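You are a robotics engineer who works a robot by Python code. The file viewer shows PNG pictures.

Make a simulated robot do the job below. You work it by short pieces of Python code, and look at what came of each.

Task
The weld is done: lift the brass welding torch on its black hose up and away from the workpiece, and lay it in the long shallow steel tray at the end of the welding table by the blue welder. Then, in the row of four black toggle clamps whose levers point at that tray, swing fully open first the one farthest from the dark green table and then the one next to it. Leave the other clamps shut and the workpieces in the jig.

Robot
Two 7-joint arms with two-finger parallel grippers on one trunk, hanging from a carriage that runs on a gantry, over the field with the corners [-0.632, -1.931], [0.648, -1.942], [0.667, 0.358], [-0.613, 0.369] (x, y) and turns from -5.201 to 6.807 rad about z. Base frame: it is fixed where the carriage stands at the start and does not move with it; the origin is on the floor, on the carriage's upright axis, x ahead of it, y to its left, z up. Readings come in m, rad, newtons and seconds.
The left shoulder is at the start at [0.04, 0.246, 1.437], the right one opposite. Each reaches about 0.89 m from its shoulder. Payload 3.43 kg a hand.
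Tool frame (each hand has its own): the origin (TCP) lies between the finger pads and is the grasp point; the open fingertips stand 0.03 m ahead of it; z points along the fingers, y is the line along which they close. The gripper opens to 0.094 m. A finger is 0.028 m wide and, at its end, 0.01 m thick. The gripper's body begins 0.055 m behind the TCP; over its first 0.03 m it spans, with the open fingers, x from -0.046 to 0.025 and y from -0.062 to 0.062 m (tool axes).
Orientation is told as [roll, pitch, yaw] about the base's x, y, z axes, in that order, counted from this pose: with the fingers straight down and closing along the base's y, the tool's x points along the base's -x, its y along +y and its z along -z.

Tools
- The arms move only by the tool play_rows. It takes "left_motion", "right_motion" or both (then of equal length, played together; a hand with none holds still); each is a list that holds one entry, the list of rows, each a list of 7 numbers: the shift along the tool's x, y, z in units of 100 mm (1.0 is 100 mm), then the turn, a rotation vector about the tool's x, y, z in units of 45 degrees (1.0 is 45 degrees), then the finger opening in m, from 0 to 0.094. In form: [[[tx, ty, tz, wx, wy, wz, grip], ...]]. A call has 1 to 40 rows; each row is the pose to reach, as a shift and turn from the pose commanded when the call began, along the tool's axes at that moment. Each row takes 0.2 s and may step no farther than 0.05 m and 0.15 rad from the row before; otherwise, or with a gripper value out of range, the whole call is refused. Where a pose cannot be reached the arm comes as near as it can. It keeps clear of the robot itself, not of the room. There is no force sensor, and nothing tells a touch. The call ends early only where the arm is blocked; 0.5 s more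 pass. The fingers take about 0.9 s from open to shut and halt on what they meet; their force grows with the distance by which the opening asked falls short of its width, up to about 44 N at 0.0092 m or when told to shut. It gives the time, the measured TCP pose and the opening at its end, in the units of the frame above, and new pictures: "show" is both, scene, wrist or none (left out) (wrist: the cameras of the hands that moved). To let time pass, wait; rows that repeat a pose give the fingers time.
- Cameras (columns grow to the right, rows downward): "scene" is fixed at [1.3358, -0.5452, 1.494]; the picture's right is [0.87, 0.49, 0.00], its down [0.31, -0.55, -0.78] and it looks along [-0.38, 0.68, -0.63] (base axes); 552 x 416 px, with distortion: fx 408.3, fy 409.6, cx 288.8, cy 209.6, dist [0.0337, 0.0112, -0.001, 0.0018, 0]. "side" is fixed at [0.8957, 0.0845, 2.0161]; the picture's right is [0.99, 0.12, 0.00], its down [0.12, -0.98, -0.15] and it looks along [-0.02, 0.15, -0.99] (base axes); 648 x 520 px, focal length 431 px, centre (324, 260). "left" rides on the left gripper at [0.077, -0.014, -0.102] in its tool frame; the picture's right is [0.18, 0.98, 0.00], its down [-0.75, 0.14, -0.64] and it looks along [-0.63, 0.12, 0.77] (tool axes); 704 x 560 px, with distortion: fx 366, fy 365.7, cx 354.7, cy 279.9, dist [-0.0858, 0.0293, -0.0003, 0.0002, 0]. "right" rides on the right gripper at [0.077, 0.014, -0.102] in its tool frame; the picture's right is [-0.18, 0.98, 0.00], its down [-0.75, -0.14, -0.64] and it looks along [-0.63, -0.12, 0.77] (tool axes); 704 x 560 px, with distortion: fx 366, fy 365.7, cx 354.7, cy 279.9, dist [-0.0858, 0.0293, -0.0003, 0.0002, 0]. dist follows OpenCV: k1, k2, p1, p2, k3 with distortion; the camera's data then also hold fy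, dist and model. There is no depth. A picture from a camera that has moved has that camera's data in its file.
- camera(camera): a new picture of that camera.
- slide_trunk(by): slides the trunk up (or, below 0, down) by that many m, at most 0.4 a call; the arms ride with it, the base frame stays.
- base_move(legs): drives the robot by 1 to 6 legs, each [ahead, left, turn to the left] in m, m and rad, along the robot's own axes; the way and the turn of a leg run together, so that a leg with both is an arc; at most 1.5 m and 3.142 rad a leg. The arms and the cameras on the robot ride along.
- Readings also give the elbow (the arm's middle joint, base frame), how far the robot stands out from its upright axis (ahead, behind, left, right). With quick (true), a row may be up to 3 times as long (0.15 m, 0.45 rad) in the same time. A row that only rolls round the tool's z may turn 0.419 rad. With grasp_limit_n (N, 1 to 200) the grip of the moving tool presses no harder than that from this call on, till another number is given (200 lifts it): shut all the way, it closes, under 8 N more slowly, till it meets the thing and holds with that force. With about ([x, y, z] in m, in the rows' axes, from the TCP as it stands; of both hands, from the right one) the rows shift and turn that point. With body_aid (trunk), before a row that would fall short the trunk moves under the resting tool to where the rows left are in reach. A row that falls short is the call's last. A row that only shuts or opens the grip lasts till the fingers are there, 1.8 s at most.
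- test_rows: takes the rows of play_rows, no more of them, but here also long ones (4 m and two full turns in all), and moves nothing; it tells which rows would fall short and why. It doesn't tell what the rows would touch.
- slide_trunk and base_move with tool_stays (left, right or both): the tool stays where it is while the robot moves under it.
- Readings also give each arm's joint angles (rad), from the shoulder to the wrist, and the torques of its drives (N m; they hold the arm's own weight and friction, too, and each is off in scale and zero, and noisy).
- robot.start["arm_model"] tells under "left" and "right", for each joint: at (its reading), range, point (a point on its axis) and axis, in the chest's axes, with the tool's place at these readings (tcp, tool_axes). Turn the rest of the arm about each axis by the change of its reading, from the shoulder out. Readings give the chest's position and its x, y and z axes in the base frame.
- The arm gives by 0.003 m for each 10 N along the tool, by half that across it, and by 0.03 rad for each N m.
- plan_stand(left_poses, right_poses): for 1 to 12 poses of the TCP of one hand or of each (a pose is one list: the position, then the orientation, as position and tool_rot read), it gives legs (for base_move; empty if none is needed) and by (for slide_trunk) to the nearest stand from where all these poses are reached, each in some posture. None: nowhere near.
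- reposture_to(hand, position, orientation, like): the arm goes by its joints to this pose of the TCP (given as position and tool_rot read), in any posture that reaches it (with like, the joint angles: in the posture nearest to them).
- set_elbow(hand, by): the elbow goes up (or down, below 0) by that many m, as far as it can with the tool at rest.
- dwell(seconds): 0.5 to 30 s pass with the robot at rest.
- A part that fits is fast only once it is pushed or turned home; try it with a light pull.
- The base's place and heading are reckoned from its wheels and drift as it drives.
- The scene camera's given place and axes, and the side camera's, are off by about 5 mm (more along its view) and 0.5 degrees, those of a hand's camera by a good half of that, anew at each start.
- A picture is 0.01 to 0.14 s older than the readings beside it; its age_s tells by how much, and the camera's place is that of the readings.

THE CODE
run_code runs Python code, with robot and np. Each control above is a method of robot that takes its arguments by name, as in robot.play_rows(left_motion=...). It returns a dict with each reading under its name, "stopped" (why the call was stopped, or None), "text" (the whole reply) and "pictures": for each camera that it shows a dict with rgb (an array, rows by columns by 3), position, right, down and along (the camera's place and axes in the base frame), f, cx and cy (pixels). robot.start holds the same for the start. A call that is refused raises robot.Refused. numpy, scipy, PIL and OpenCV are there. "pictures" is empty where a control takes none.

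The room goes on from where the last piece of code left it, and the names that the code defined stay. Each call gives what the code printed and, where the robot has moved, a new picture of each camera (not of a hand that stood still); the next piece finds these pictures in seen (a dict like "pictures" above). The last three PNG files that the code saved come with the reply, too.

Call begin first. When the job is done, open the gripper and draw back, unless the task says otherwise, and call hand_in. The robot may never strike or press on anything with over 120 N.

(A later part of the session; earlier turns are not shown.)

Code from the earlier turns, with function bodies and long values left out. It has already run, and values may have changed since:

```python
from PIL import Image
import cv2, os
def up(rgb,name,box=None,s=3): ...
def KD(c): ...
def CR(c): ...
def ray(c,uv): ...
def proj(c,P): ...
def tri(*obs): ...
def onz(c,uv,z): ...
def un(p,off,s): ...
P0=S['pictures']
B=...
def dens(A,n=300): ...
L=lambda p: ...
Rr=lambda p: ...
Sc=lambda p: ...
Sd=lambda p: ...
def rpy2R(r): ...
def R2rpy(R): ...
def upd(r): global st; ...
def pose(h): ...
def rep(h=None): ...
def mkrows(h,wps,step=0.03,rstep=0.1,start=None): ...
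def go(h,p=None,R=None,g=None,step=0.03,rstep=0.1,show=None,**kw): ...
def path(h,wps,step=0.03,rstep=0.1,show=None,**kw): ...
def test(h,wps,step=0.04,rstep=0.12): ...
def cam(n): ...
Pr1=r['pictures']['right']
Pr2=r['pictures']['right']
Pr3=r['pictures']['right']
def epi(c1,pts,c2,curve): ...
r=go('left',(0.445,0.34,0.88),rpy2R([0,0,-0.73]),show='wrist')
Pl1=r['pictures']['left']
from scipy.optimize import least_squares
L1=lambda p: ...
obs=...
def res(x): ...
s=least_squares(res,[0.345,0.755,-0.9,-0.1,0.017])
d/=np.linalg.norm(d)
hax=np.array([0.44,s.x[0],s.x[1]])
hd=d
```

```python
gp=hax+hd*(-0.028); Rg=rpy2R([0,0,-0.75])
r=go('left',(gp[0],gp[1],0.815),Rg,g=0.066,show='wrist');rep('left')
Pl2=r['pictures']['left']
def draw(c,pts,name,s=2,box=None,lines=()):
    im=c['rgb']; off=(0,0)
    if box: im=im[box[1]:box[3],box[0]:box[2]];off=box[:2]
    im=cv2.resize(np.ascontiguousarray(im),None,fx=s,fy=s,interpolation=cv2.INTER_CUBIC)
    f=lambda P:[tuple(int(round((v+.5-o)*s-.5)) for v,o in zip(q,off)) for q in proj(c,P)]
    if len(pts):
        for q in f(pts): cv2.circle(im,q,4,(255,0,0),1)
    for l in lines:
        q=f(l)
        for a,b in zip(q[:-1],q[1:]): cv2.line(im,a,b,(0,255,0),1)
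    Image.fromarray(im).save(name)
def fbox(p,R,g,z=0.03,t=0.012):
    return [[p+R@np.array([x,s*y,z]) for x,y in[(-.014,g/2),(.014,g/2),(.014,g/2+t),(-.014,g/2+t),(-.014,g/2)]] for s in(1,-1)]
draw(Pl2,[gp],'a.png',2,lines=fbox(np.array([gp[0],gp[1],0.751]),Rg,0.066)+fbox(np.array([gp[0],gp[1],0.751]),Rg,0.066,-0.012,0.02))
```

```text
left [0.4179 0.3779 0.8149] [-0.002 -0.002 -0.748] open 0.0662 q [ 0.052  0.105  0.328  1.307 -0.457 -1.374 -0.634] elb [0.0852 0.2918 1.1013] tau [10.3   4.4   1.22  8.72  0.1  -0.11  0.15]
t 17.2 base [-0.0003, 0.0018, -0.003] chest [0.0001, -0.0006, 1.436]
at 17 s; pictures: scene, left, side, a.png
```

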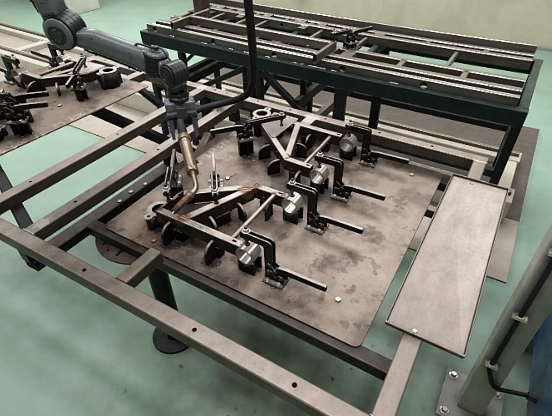

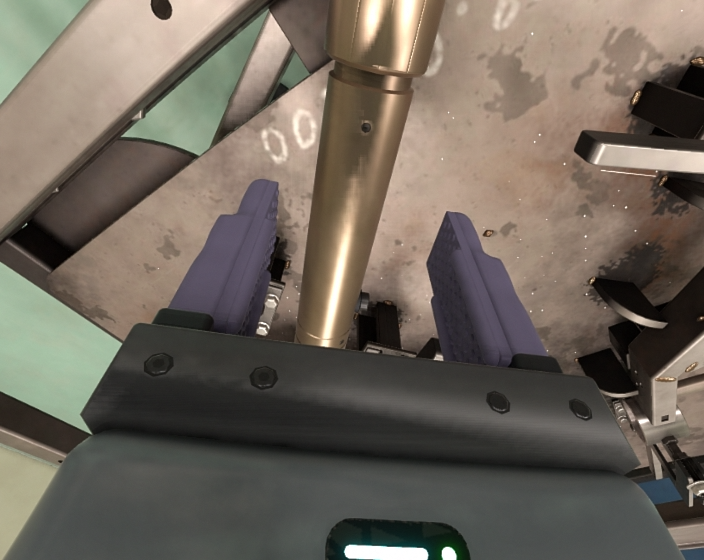

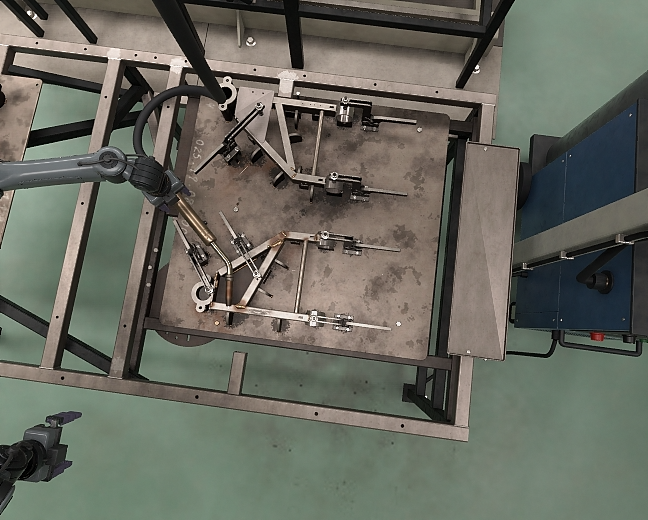

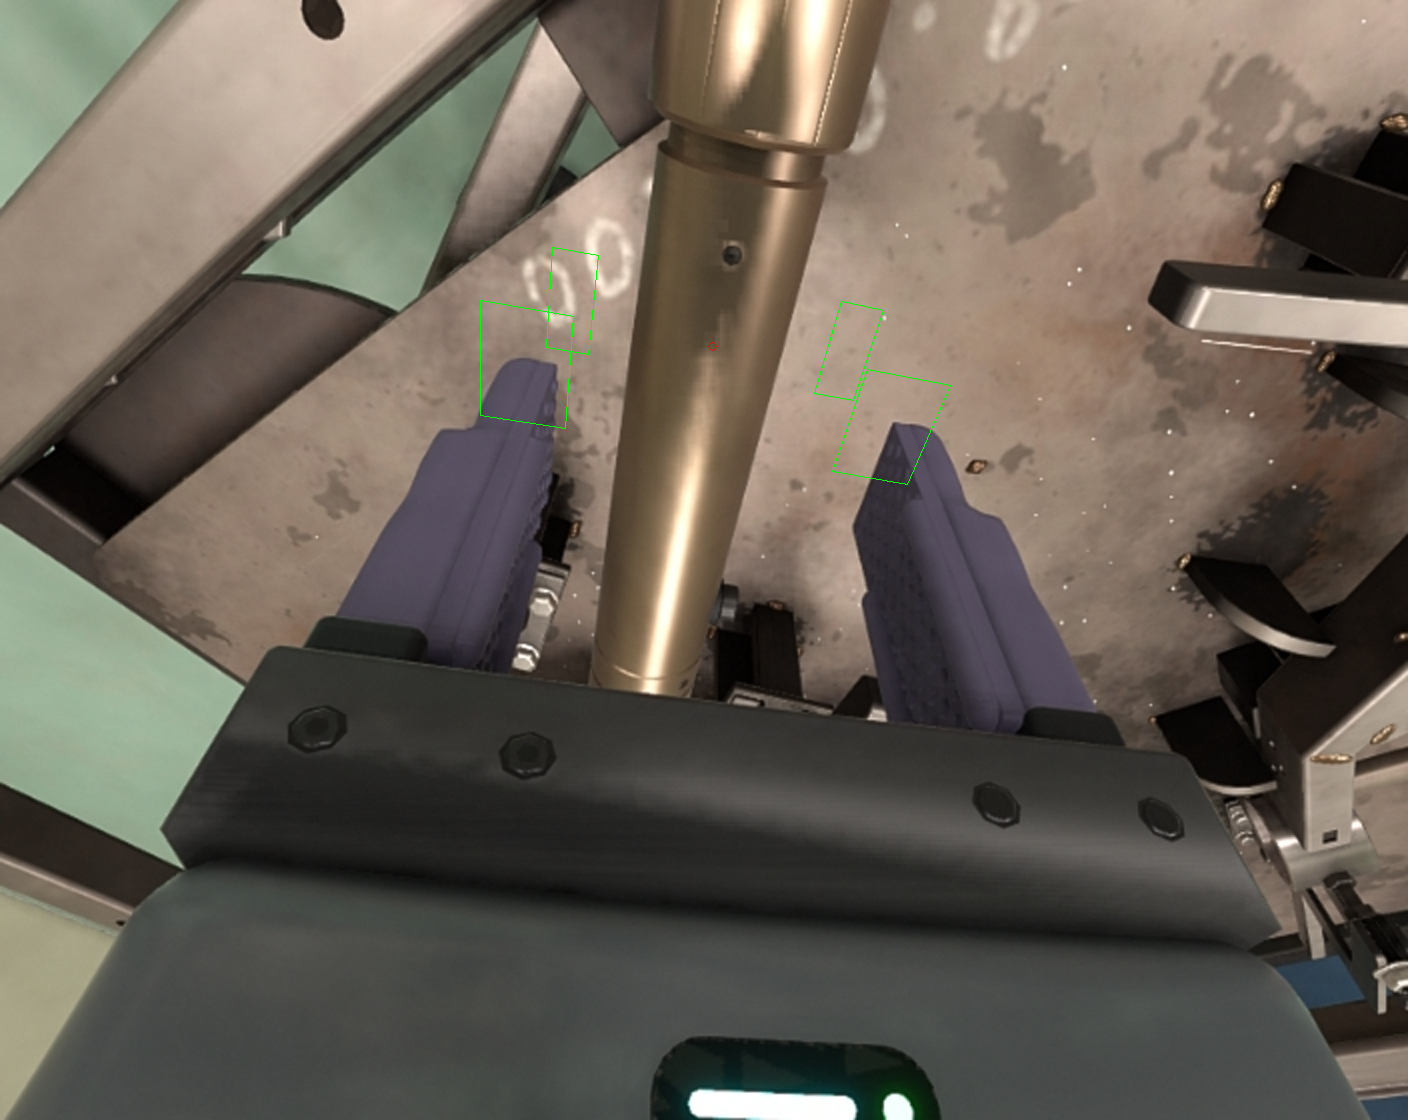

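```python
L2=lambda p:(Pl2,un(p,(0,0),2))
print('rear screw',tri(L((903,171)),L1((800,3)),L2((732,255))))
print('spatter',tri(L((817,424)),L1((986,322)),L2((977,466))))
obs+= [L2((658,160)),L2((628,380)),L2((597,640)),L2((825,190)),L2((772,400)),L2((706,650))]
s=least_squares(res,[0.345,0.755,-0.9,-0.1,0.017]);print(s.x,np.array(s.fun))
p,R=pose('left')
draw(Pl2,[p],'a.png',2,lines=fbox(p,R,0.066,0.03,0.01))
r=robot.plan_stand(left_poses=[[1.33,0.45,0.73,0,0,-1.4],[1.33,0.45,0.95,0,0,-1.4]]);print(r['text'])
```

```text
rear screw (array([0.3959, 0.3988, 0.7575]), array([0.0011, 0.0015, 0.0006]))
spatter (array([0.5625, 0.4272, 0.6431]), array([0.0012, 0.0015, 0.0004]))
[ 0.3581  0.7363 -0.9227 -0.0097  0.0186] [-0.0015 -0.0004  0.001  -0.0012 -0.0009 -0.0002 -0.0004 -0.0008 -0.0004  0.0015  0.0001 -0.0003  0.0006  0.001   0.0009  0.      0.0005  0.0005]
legs: [[0.6625, 0.1507, 0.0], [0.0, 0.0, -0.524]]
by: -0.3
at 17 s; pictures: scene, side, a.png
```

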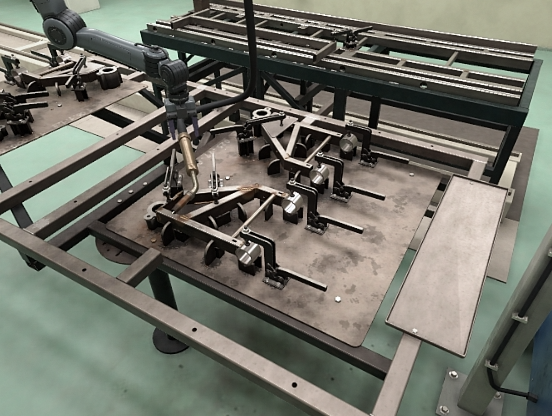

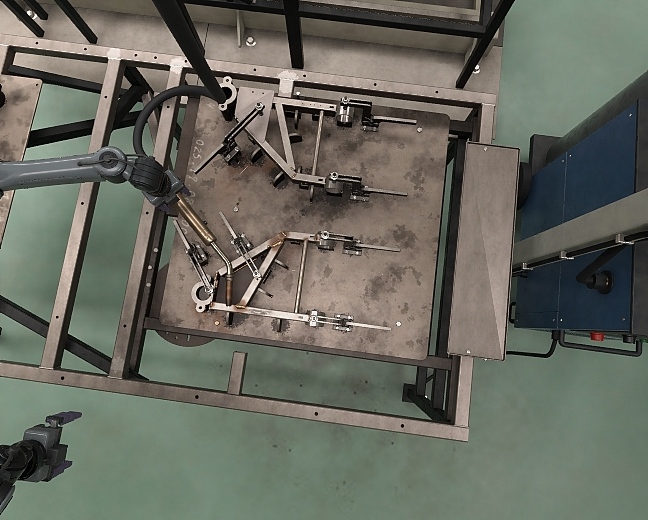

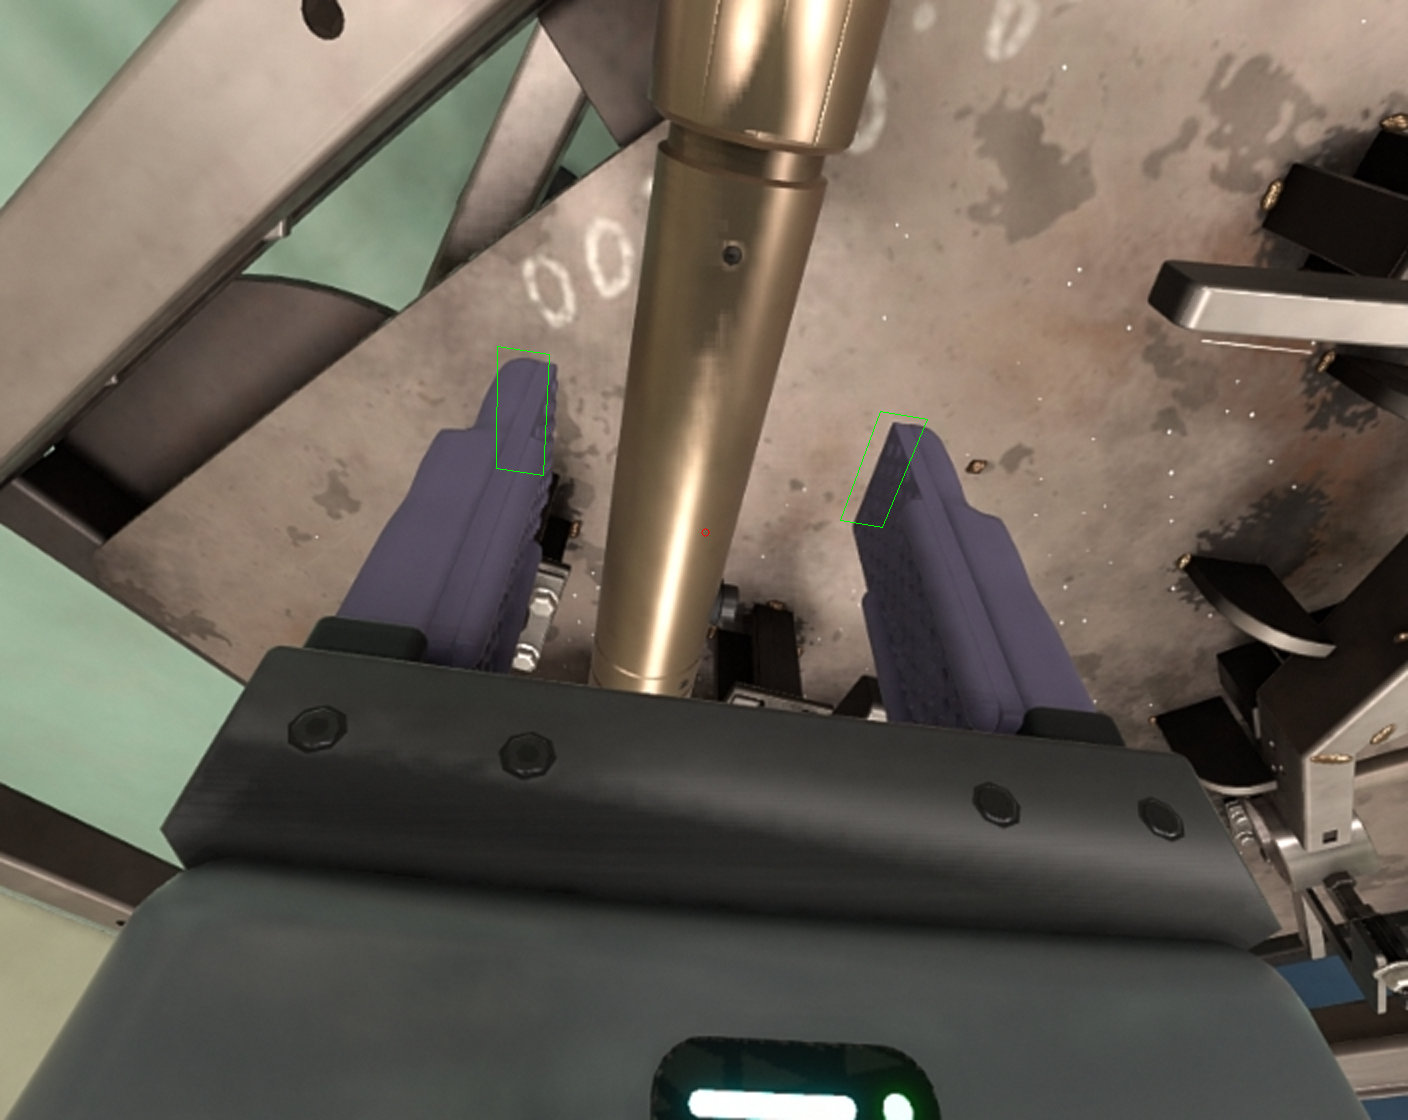

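```python
r=upd(robot.reposture_to(hand='right',position=[0.40,-0.25,1.12],orientation=[0,-0.5,0],like=[0.1,0.1,0,2.0,0,-1.5,0]));rep('right')
hax=np.array([0.44,0.3581,0.737])
gp=hax+hd*(-0.028)-0.001*np.array([0.679,0.734,0])
r=go('left',(gp[0],gp[1],0.750),Rg,g=0.066,step=0.015,show='wrist');rep('left')
```

```text
right [ 0.4003 -0.249   1.1205] [-0.001 -0.498  0.   ] open 0.0939 q [-0.201  0.159 -0.122  2.412  0.321 -1.705 -0.122] elb [ 0.0078 -0.2945  1.1022] tau [ 7.32  2.46  0.52  8.44 -0.26  0.24  0.22]
t 21.1 base [-0.0003, 0.0018, -0.003] chest [0.0, 0.0002, 1.4372]
left [0.4189 0.3768 0.7515] [-0.002 -0.002 -0.748] open 0.0662 q [ 0.122  0.169  0.204  1.016 -0.358 -1.15  -0.646] elb [0.1098 0.3106 1.1089] tau [10.69  5.05  1.83  7.91 -0.04 -0.05  0.08]
t 22.6 base [-0.0003, 0.0018, -0.003] chest [-0.0001, 0.0003, 1.4371]
at 23 s; pictures: scene, right, left, side
```

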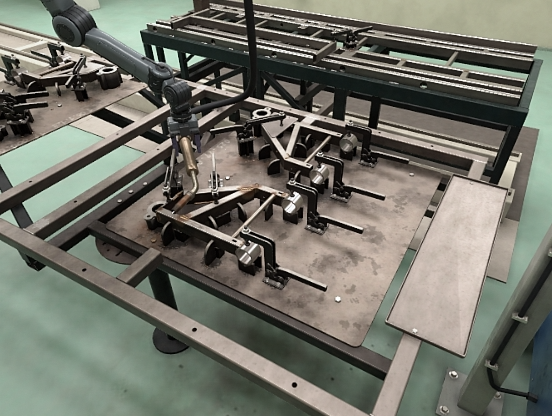

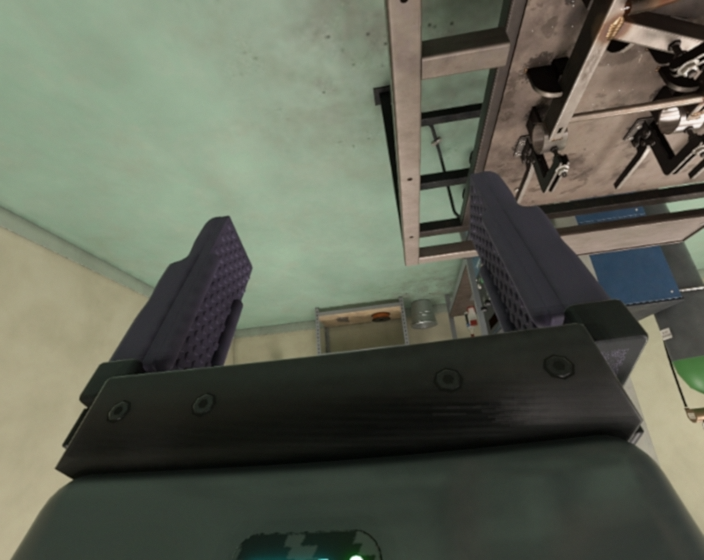

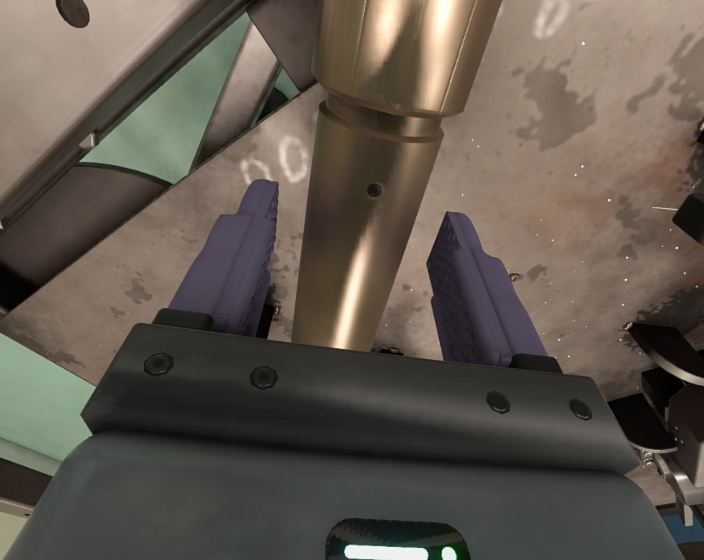

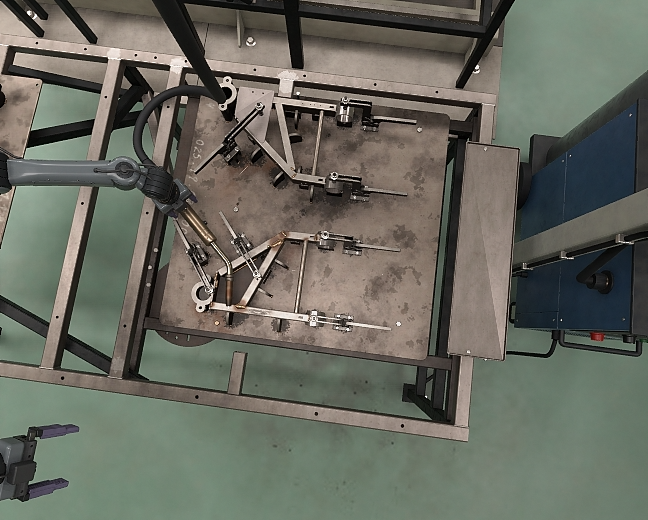

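```python
r=go('left',(gp[0],gp[1],0.749),Rg)
r=go('left',g=0.0,show='wrist');rep('left')
Pl3=r['pictures']['left']
p,R=pose('left')
r=go('left',p+[0,0,0.035],R,step=0.01,show='wrist');rep('left')
Image.fromarray(np.hstack([Pl3['rgb'],r['pictures']['left']['rgb']])).save('a.png')
up(cam('scene')['rgb'],'b.png',(120,40,320,260),4)
```

```text
left [0.4194 0.3749 0.7465] [-0.003 -0.003 -0.753] open 0.038 q [ 0.126  0.173  0.194  1.004 -0.353 -1.138 -0.649] elb [0.1117 0.31   1.1094] tau [12.11  6.06  2.05  8.48  0.37  0.43  0.08]
t 24.5 base [-0.0003, 0.0018, -0.003] chest [-0.0003, 0.0002, 1.4371]
left [0.4193 0.3759 0.7818] [-0.004 -0.004 -0.759] open 0.038 q [ 0.082  0.148  0.258  1.161 -0.419 -1.253 -0.628] elb [0.098  0.3028 1.1051] tau [16.93  7.78  2.31 12.93  0.27  0.03  0.23]
t 26.4 base [-0.0003, 0.0018, -0.003] chest [-0.0008, -0.0009, 1.4378]
at 26 s; pictures: scene, left, side, a.png, b.png
```

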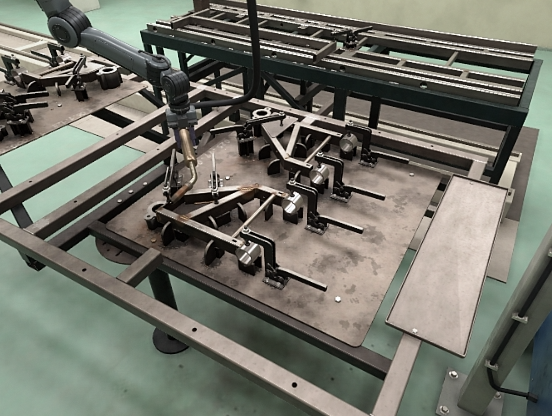

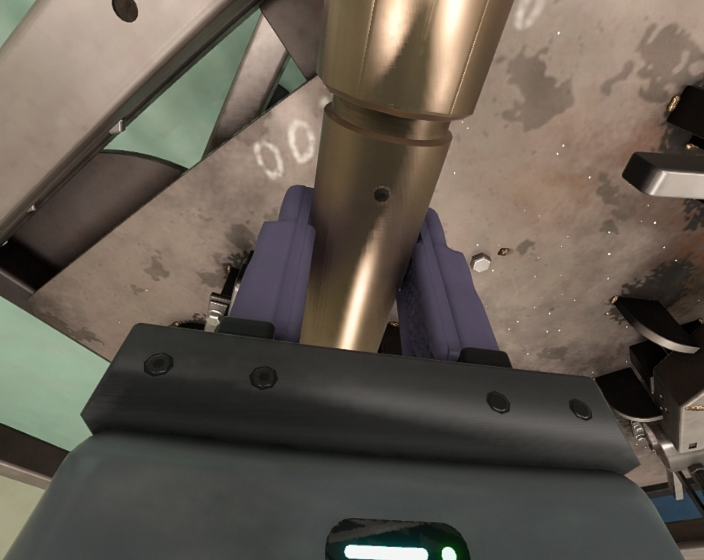

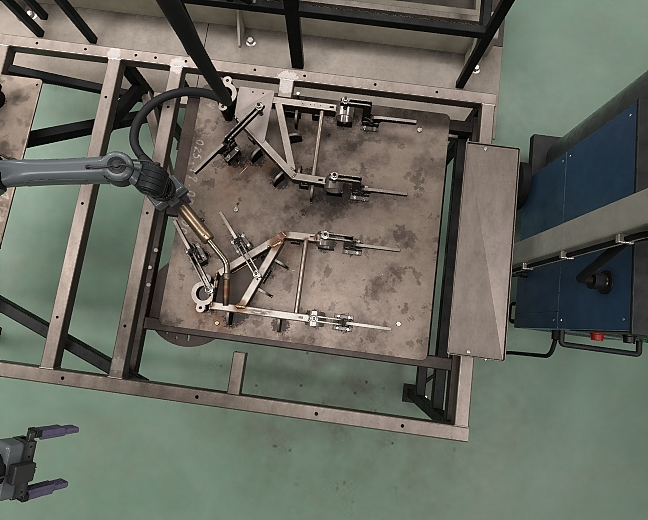

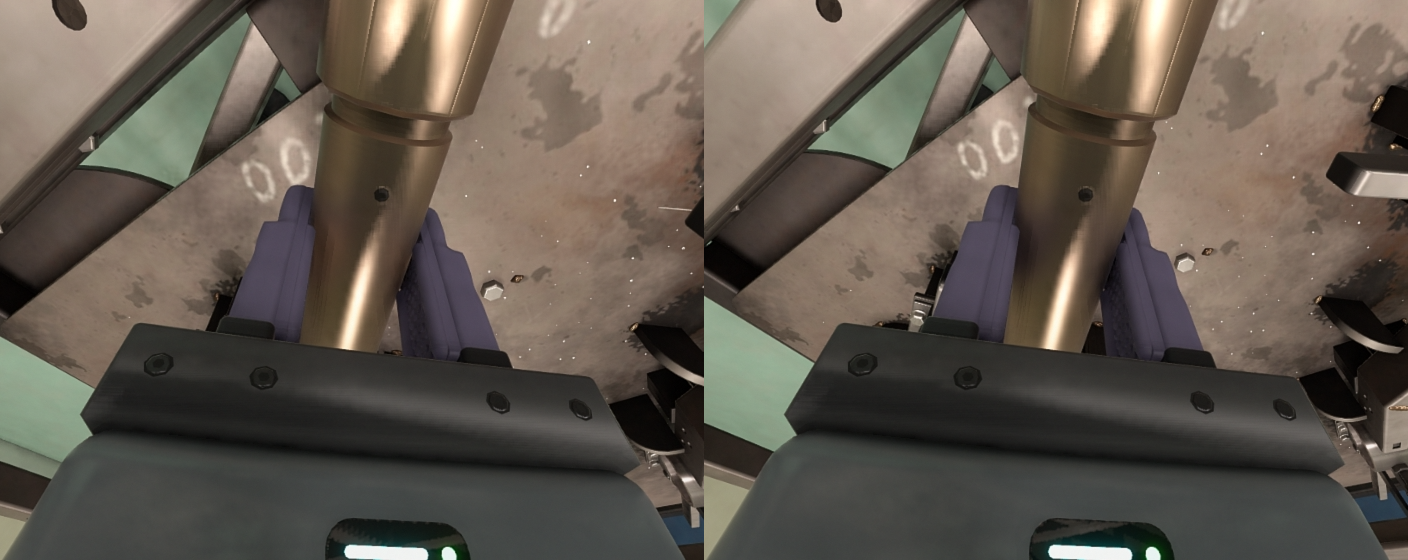

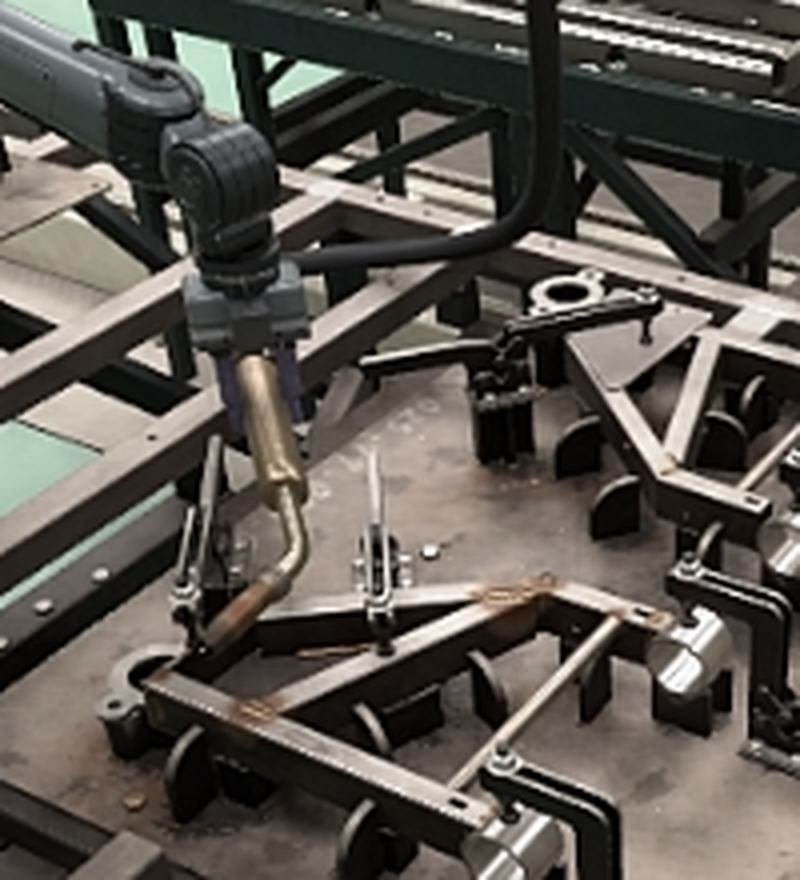

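```python
p,R=pose('left')
r=go('left',(p[0],p[1],0.98),R,step=0.015,show='wrist');rep('left')
```

```text
left [0.4191 0.3753 0.9794] [-0.009 -0.011 -0.752] open 0.038 q [ 0.134 -0.127  0.574  1.784 -0.569 -1.883 -0.763] elb [0.11   0.2174 1.1029] tau [17.34  5.43 -2.57 13.89 -0.31  0.23  0.06]
t 29.7 base [-0.0003, 0.0018, -0.003] chest [-0.001, -0.001, 1.4378]
at 30 s; pictures: scene, left, side
```

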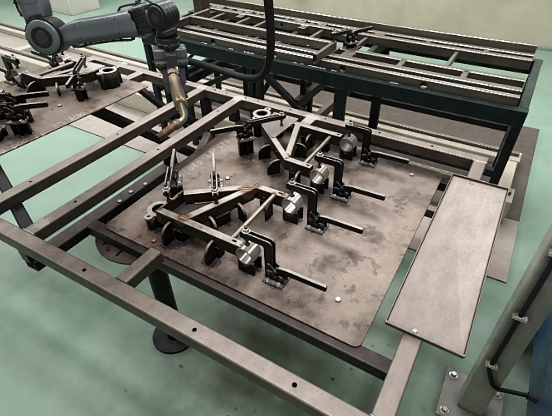

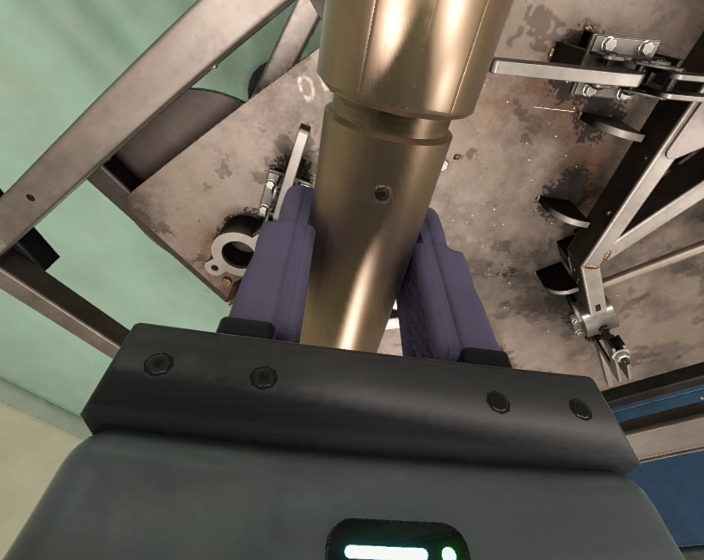

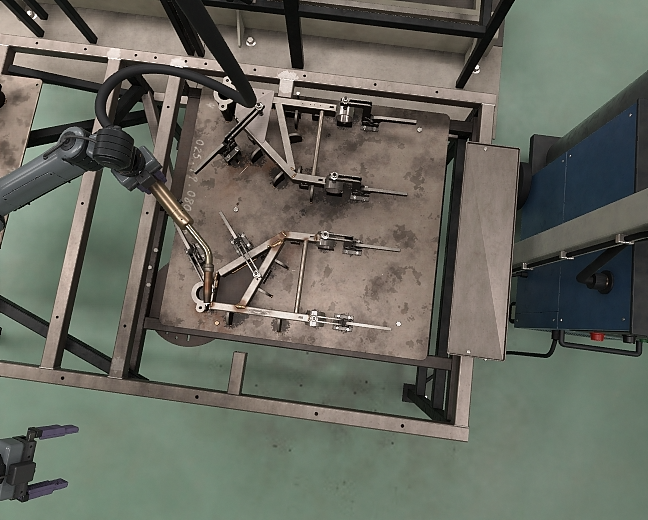

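```python
r=upd(robot.base_move(legs=[[0.30,-0.20,0]]));rep()
```

```text
left [0.7203 0.1806 0.9792] [-0.001 -0.004 -0.756] open 0.0384 q [ 0.126 -0.12   0.564  1.787 -0.572 -1.878 -0.754] elb [0.4121 0.0287 1.1055] tau [18.54  5.74 -2.89 14.2  -0.38  0.   -0.07]
right [ 0.699  -0.4436  1.1204] [-0.001 -0.497 -0.002] open 0.0939 q [-0.199  0.159 -0.122  2.41   0.319 -1.707 -0.122] elb [ 0.303  -0.4889  1.1034] tau [ 7.06  2.6   0.61  8.12 -0.16  0.34  0.2 ]
t 32.5 base [0.2964, -0.1935, -0.0] chest [0.2998, -0.1924, 1.4366]
at 33 s; pictures: scene, right, left, side
```

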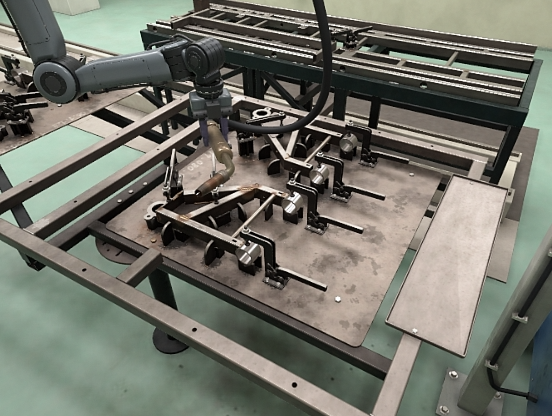

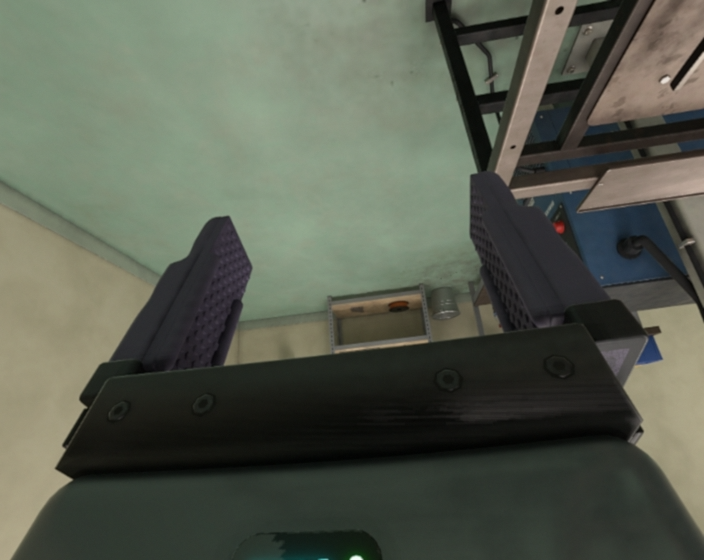

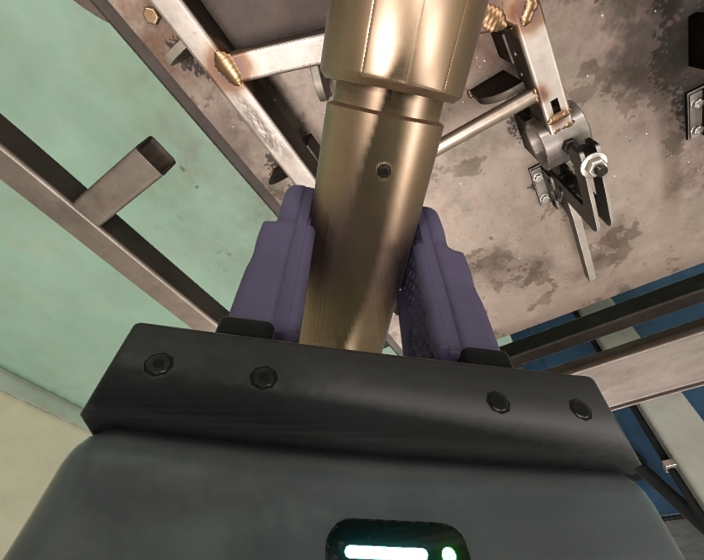

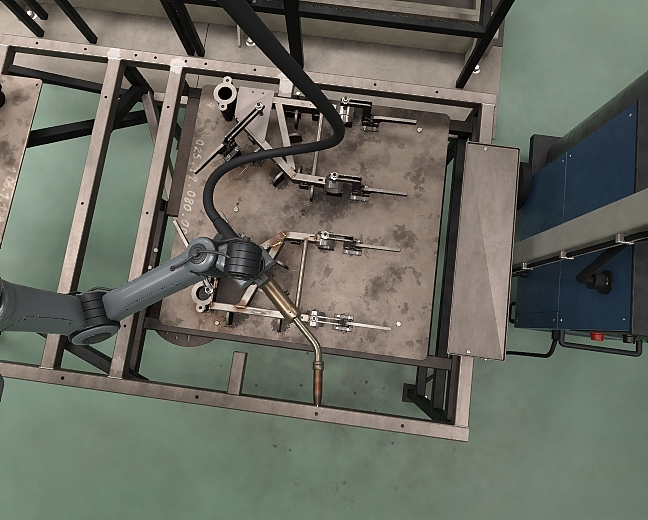

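```python
r=upd(robot.dwell(seconds=2));rep('left')
c=cam('left');sc=cam('scene');sd=cam('side')
up(c['rgb'],'a.png',(200,0,550,380),3)
up(sc['rgb'],'b.png',(140,0,420,260),4)
up(sd['rgb'],'c.png',(170,0,450,420),3)
```

```text
left [0.7196 0.1788 0.9797] [-0.001 -0.002 -0.756] open 0.0383 q [ 0.124 -0.12   0.557  1.789 -0.572 -1.878 -0.749] elb [0.408  0.0289 1.1068] tau [17.71  5.62 -2.85 14.52 -0.44  0.16 -0.03]
t 36.1 base [0.2966, -0.1936, -0.0] chest [0.3, -0.1926, 1.4366]
at 36 s; pictures: scene, side, a.png, b.png, c.png
```

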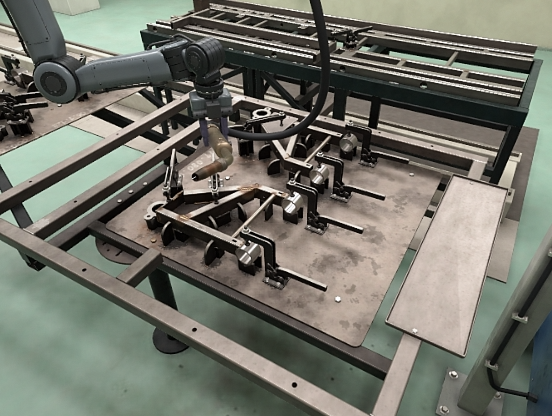

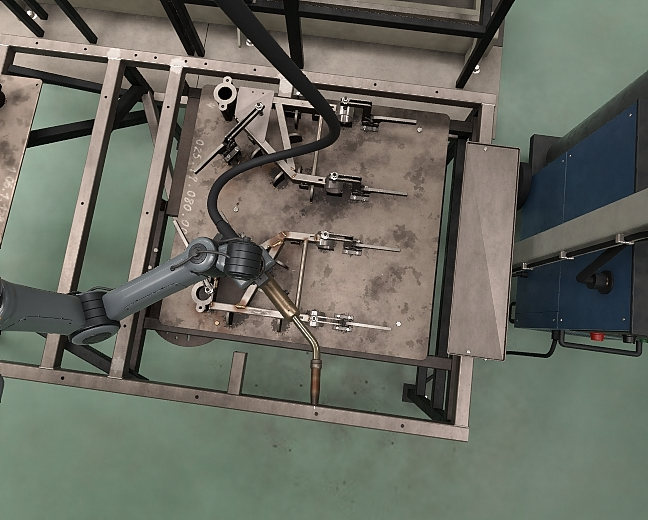

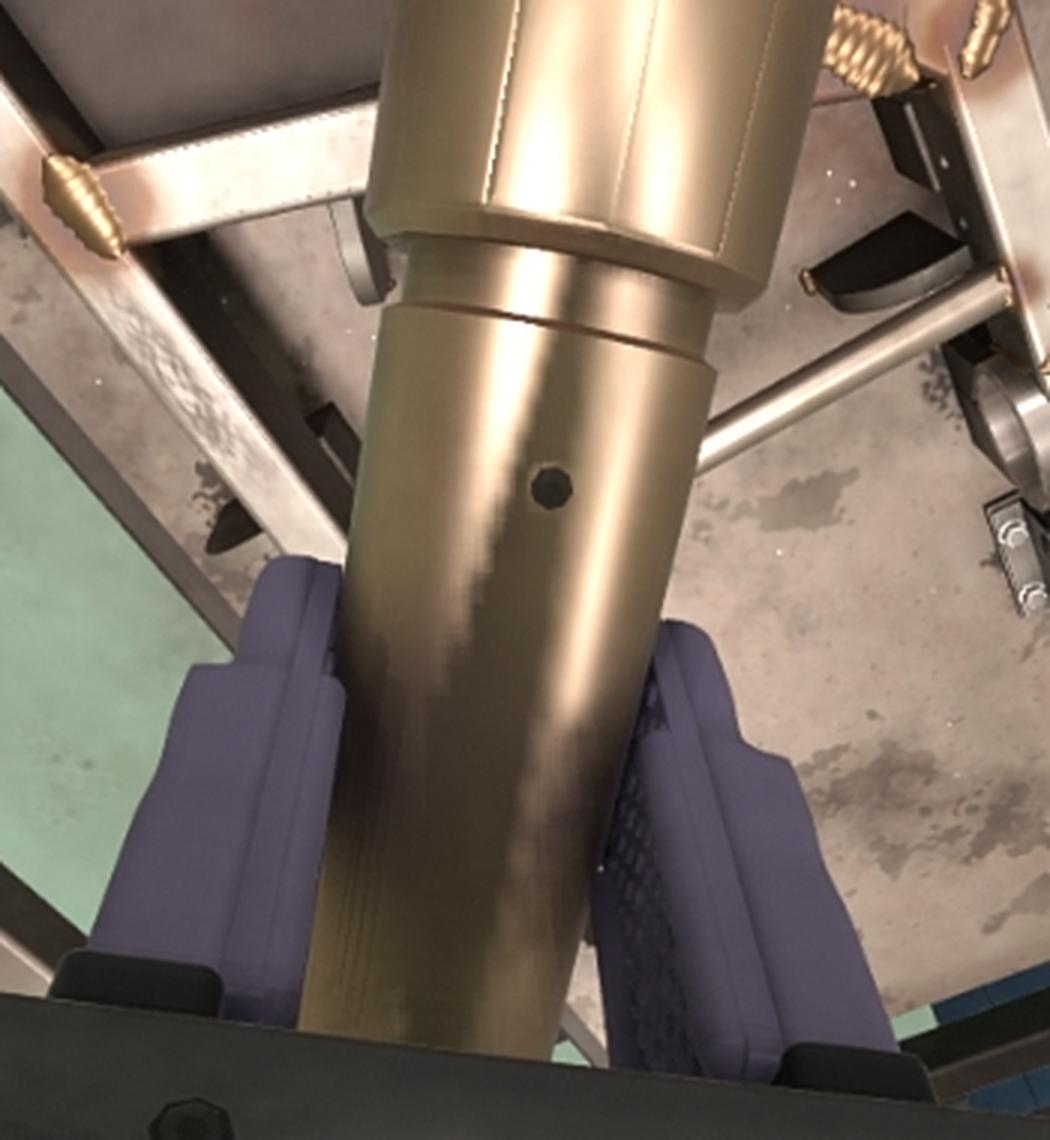

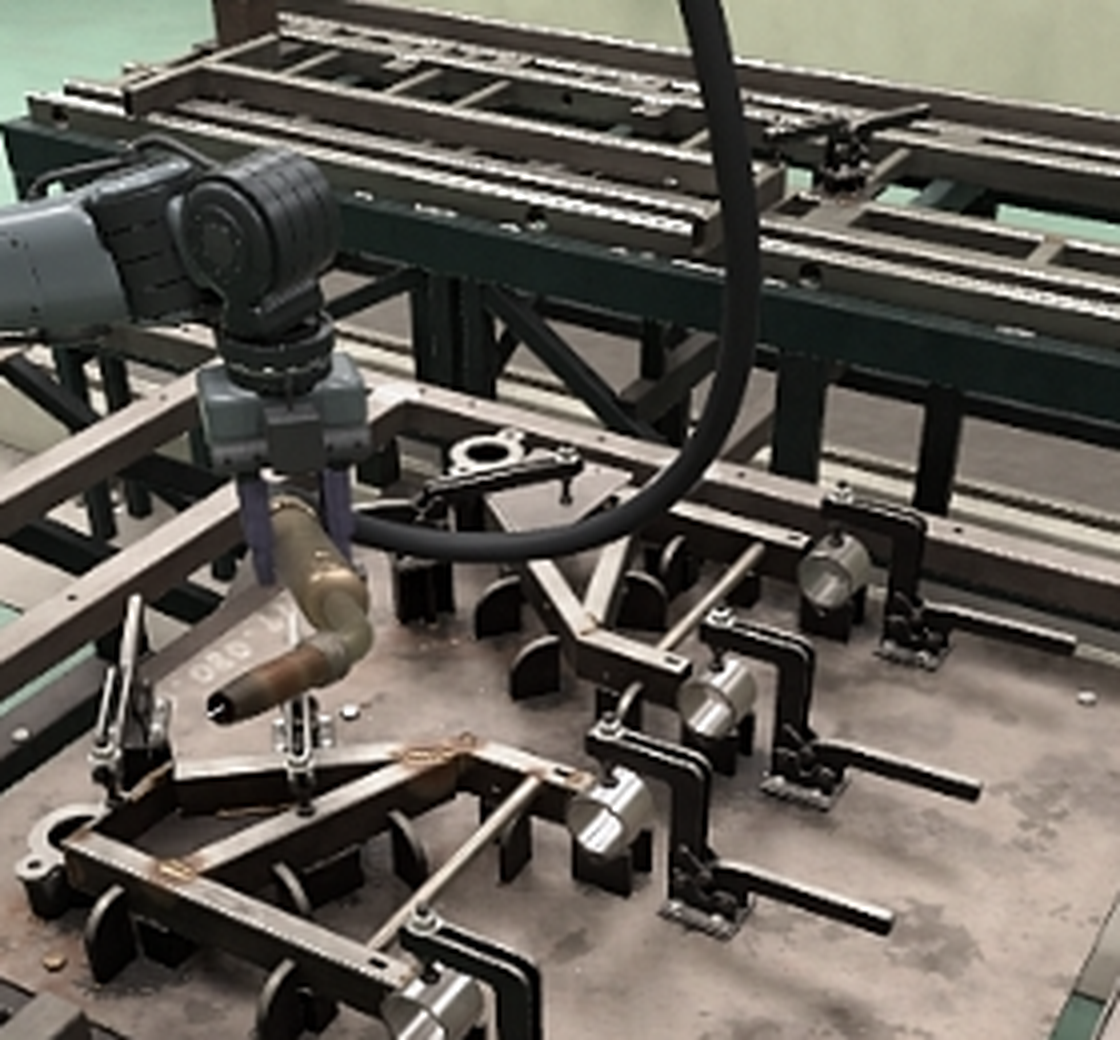

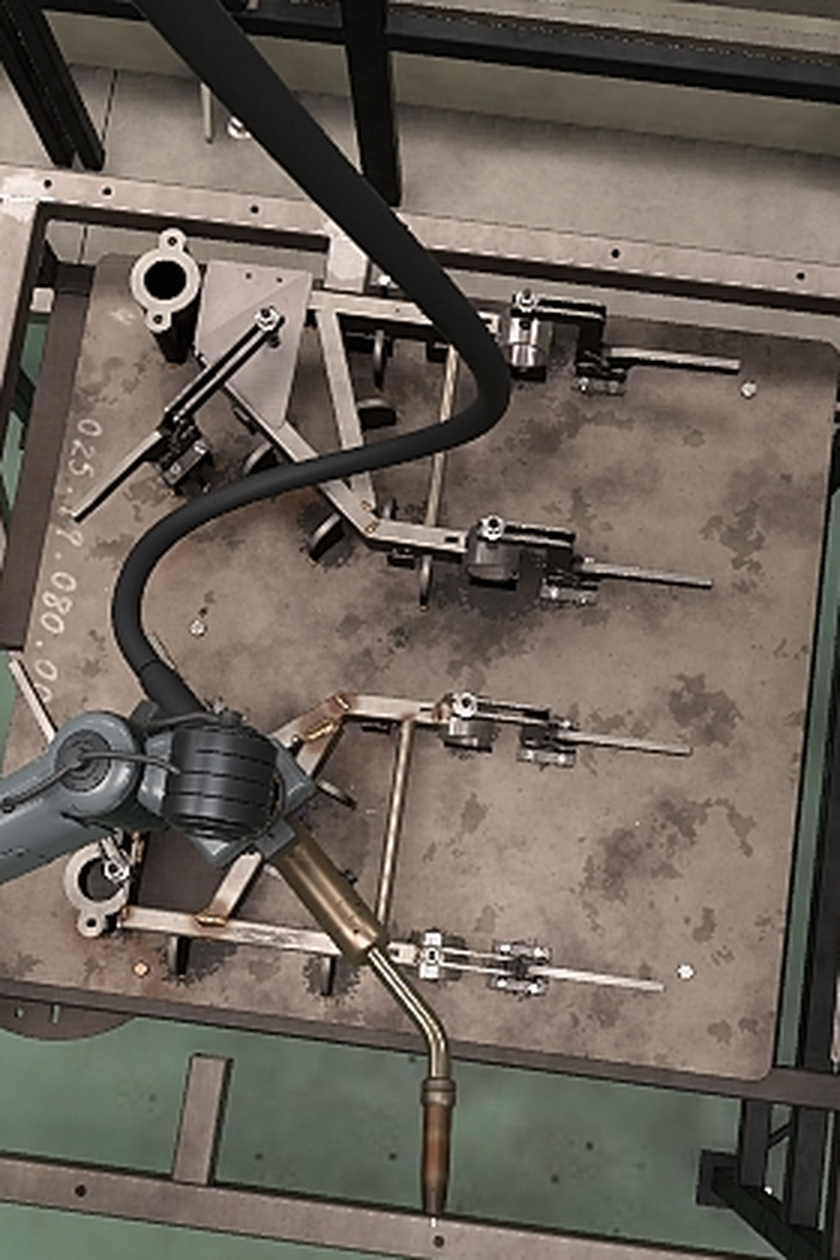

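```python
Sb=lambda p:(sc,un(p,(140,0),4)); Dc=lambda p:(sd,un(p,(170,0),3))
print('tip',tri(Sb((218,708)),Dc((434,1213))))
print('nozb',tri(Sb((335,655)),Dc((438,1092))))
print('hfront',tri(Sb((335,595)),Dc((368,945))))
epi(sc,[un(p,(140,0),4) for p in[(360,528),(450,545),(550,540),(650,500),(720,420),(745,300),(730,150),(700,0)]],sd,[un(p,(170,0),3) for p in[(150,675),(125,610),(160,535),(250,487),(350,462),(440,440),(490,400),(470,335),(400,255),(180,0)]])
def fitcyl(c,pts,p,R,rad=0.0186):
    def f(x):
        a=p+R@np.array([0,x[0],x[1]]);d=R@np.array([-np.cos(x[2]),0,-np.sin(x[2])])
        o=[]
        for uv in pts:
            oo,v=ray(c,uv);n=np.cross(d,v);n/=np.linalg.norm(n);o.append(abs((a-oo)@n)-rad)
        return o
    s=least_squares(f,[0,0.01,0]);return s.x,np.array(s.fun)
print(fitcyl(c,[un(q,(200,0),3) for q in[(382,320),(348,550),(716,375),(668,600),(300,1000),(556,1040)]],*pose('left')))
print(fitcyl(Pl3,[(323,125),(315,183),(450,150),(430,208),(301,340),(379,345)],np.array([0.4194,0.3749,0.7465]),rpy2R([-0.003,-0.003,-0.753])))
```

```text
tip (array([ 0.8901, -0.0879,  1.0713]), array([0.008, 0.008]))
nozb (array([ 0.8854, -0.0038,  1.0513]), array([0.0035, 0.0035]))
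hfront (array([0.8146, 0.0931, 1.0155]), array([0.0075, 0.0075]))
(229.625, 131.625) [0.5501 0.4413 0.8247] 0.0005
(252.125, 135.875) [0.5945 0.5108 0.7873] 0.0007
(277.125, 134.625) [0.6736 0.5498 0.7949] 0.0003
(302.125, 124.625) [0.7653 0.5608 0.8514] 0.0
(319.625, 104.625) [0.6995 0.8341 0.7978] 0.0002
(325.875, 74.625) [0.8069 0.637  1.0022] 0.0
(322.125, 37.125) [0.8617 0.476  1.1648] 0.0
(314.625, -0.375) [0.8126 0.5225 1.2386] 0.0001
(array([0.0024, 0.0118, 0.3061]), array([ 0.0006,  0.0006, -0.0003,  0.0003, -0.0013, -0.0001]))
(array([ 0.0019,  0.0085, -0.0434]), array([ 0.0006,  0.0008, -0.0002,  0.0001, -0.0015, -0.    ]))
at 36 s; pictures: none, as the robot has not moved
```

```python
r=upd(robot.slide_trunk(by=0.10));rep('left')
w=[((0.93,0.17,1.08),rpy2R([0,0,-1.15]),0.0)]
test('left',w)
r=path('left',w,step=0.012,rstep=0.04,show='wrist');rep('left')
```

```text
left [0.7189 0.1794 1.0786] [-0.006 -0.003 -0.754] open 0.0383 q [ 0.134 -0.133  0.583  1.782 -0.62  -1.883 -0.726] elb [0.4132 0.0225 1.2083] tau [17.87  5.81 -2.87 14.88 -0.6   0.2  -0.17]
t 37.9 base [0.2966, -0.1936, -0.0] chest [0.2997, -0.1938, 1.5369]
every row is in reach
left [0.9311 0.1704 1.0814] [-0.006  0.005 -1.144] open 0.0388 q [ 0.73   0.185  0.183  0.805 -0.559 -1.553 -0.845] elb [0.5842 0.1215 1.3127] tau [32.6   5.21  0.81 15.51 -0.33  0.01 -0.19]
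t 42.2 base [0.2966, -0.1936, -0.0] chest [0.2993, -0.1937, 1.5372]
at 43 s; pictures: scene, right, left, side
```

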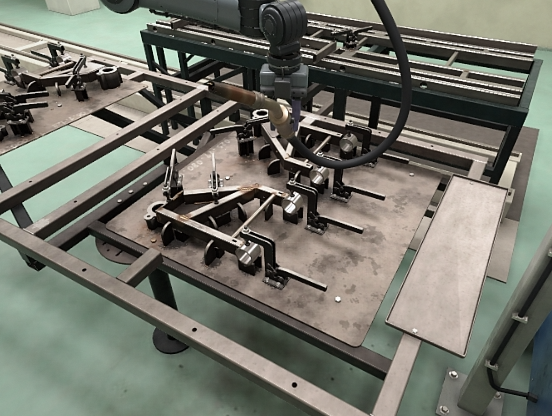

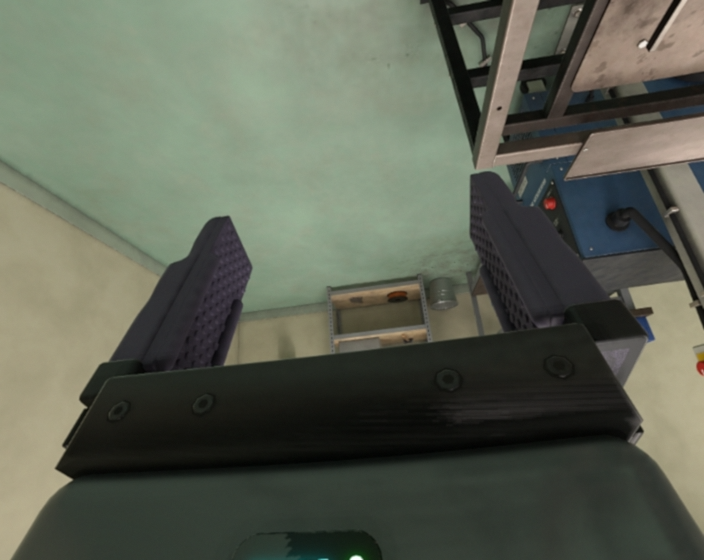

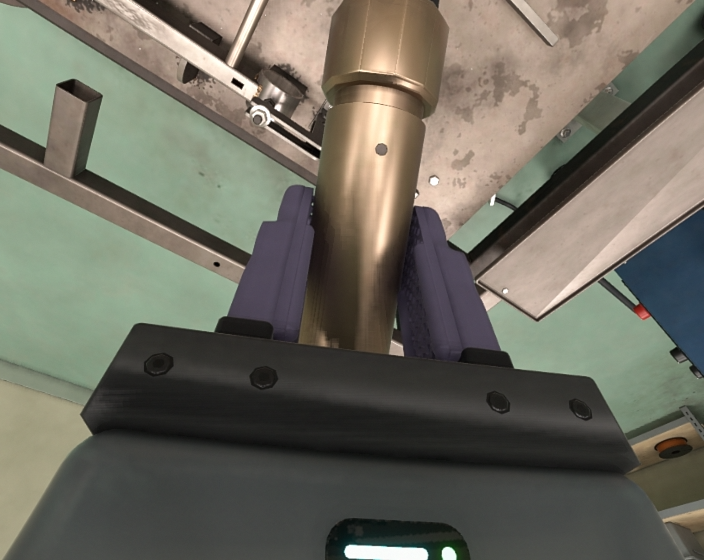

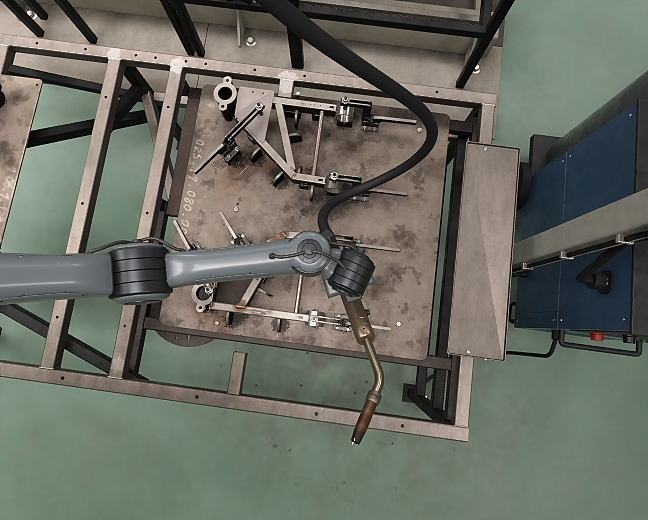

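```python
r=upd(robot.dwell(seconds=1));rep('left')
c=cam('left');sc=cam('scene');sd=cam('side');Pl4=c
up(c['rgb'],'a.png',None,2)
up(sc['rgb'],'b.png',(180,0,460,260),4)
up(sd['rgb'],'c.png',(240,0,540,460),3)
```

```text
left [0.9304 0.1695 1.081 ] [ 0.003  0.005 -1.149] open 0.0379 q [ 0.719  0.183  0.187  0.824 -0.565 -1.555 -0.843] elb [0.5853 0.1204 1.3065] tau [32.29  5.77  1.38 14.64 -0.14  0.26 -0.13]
t 45.4 base [0.2966, -0.1936, -0.0] chest [0.2995, -0.1937, 1.5372]
at 45 s; pictures: scene, side, a.png, b.png, c.png
```

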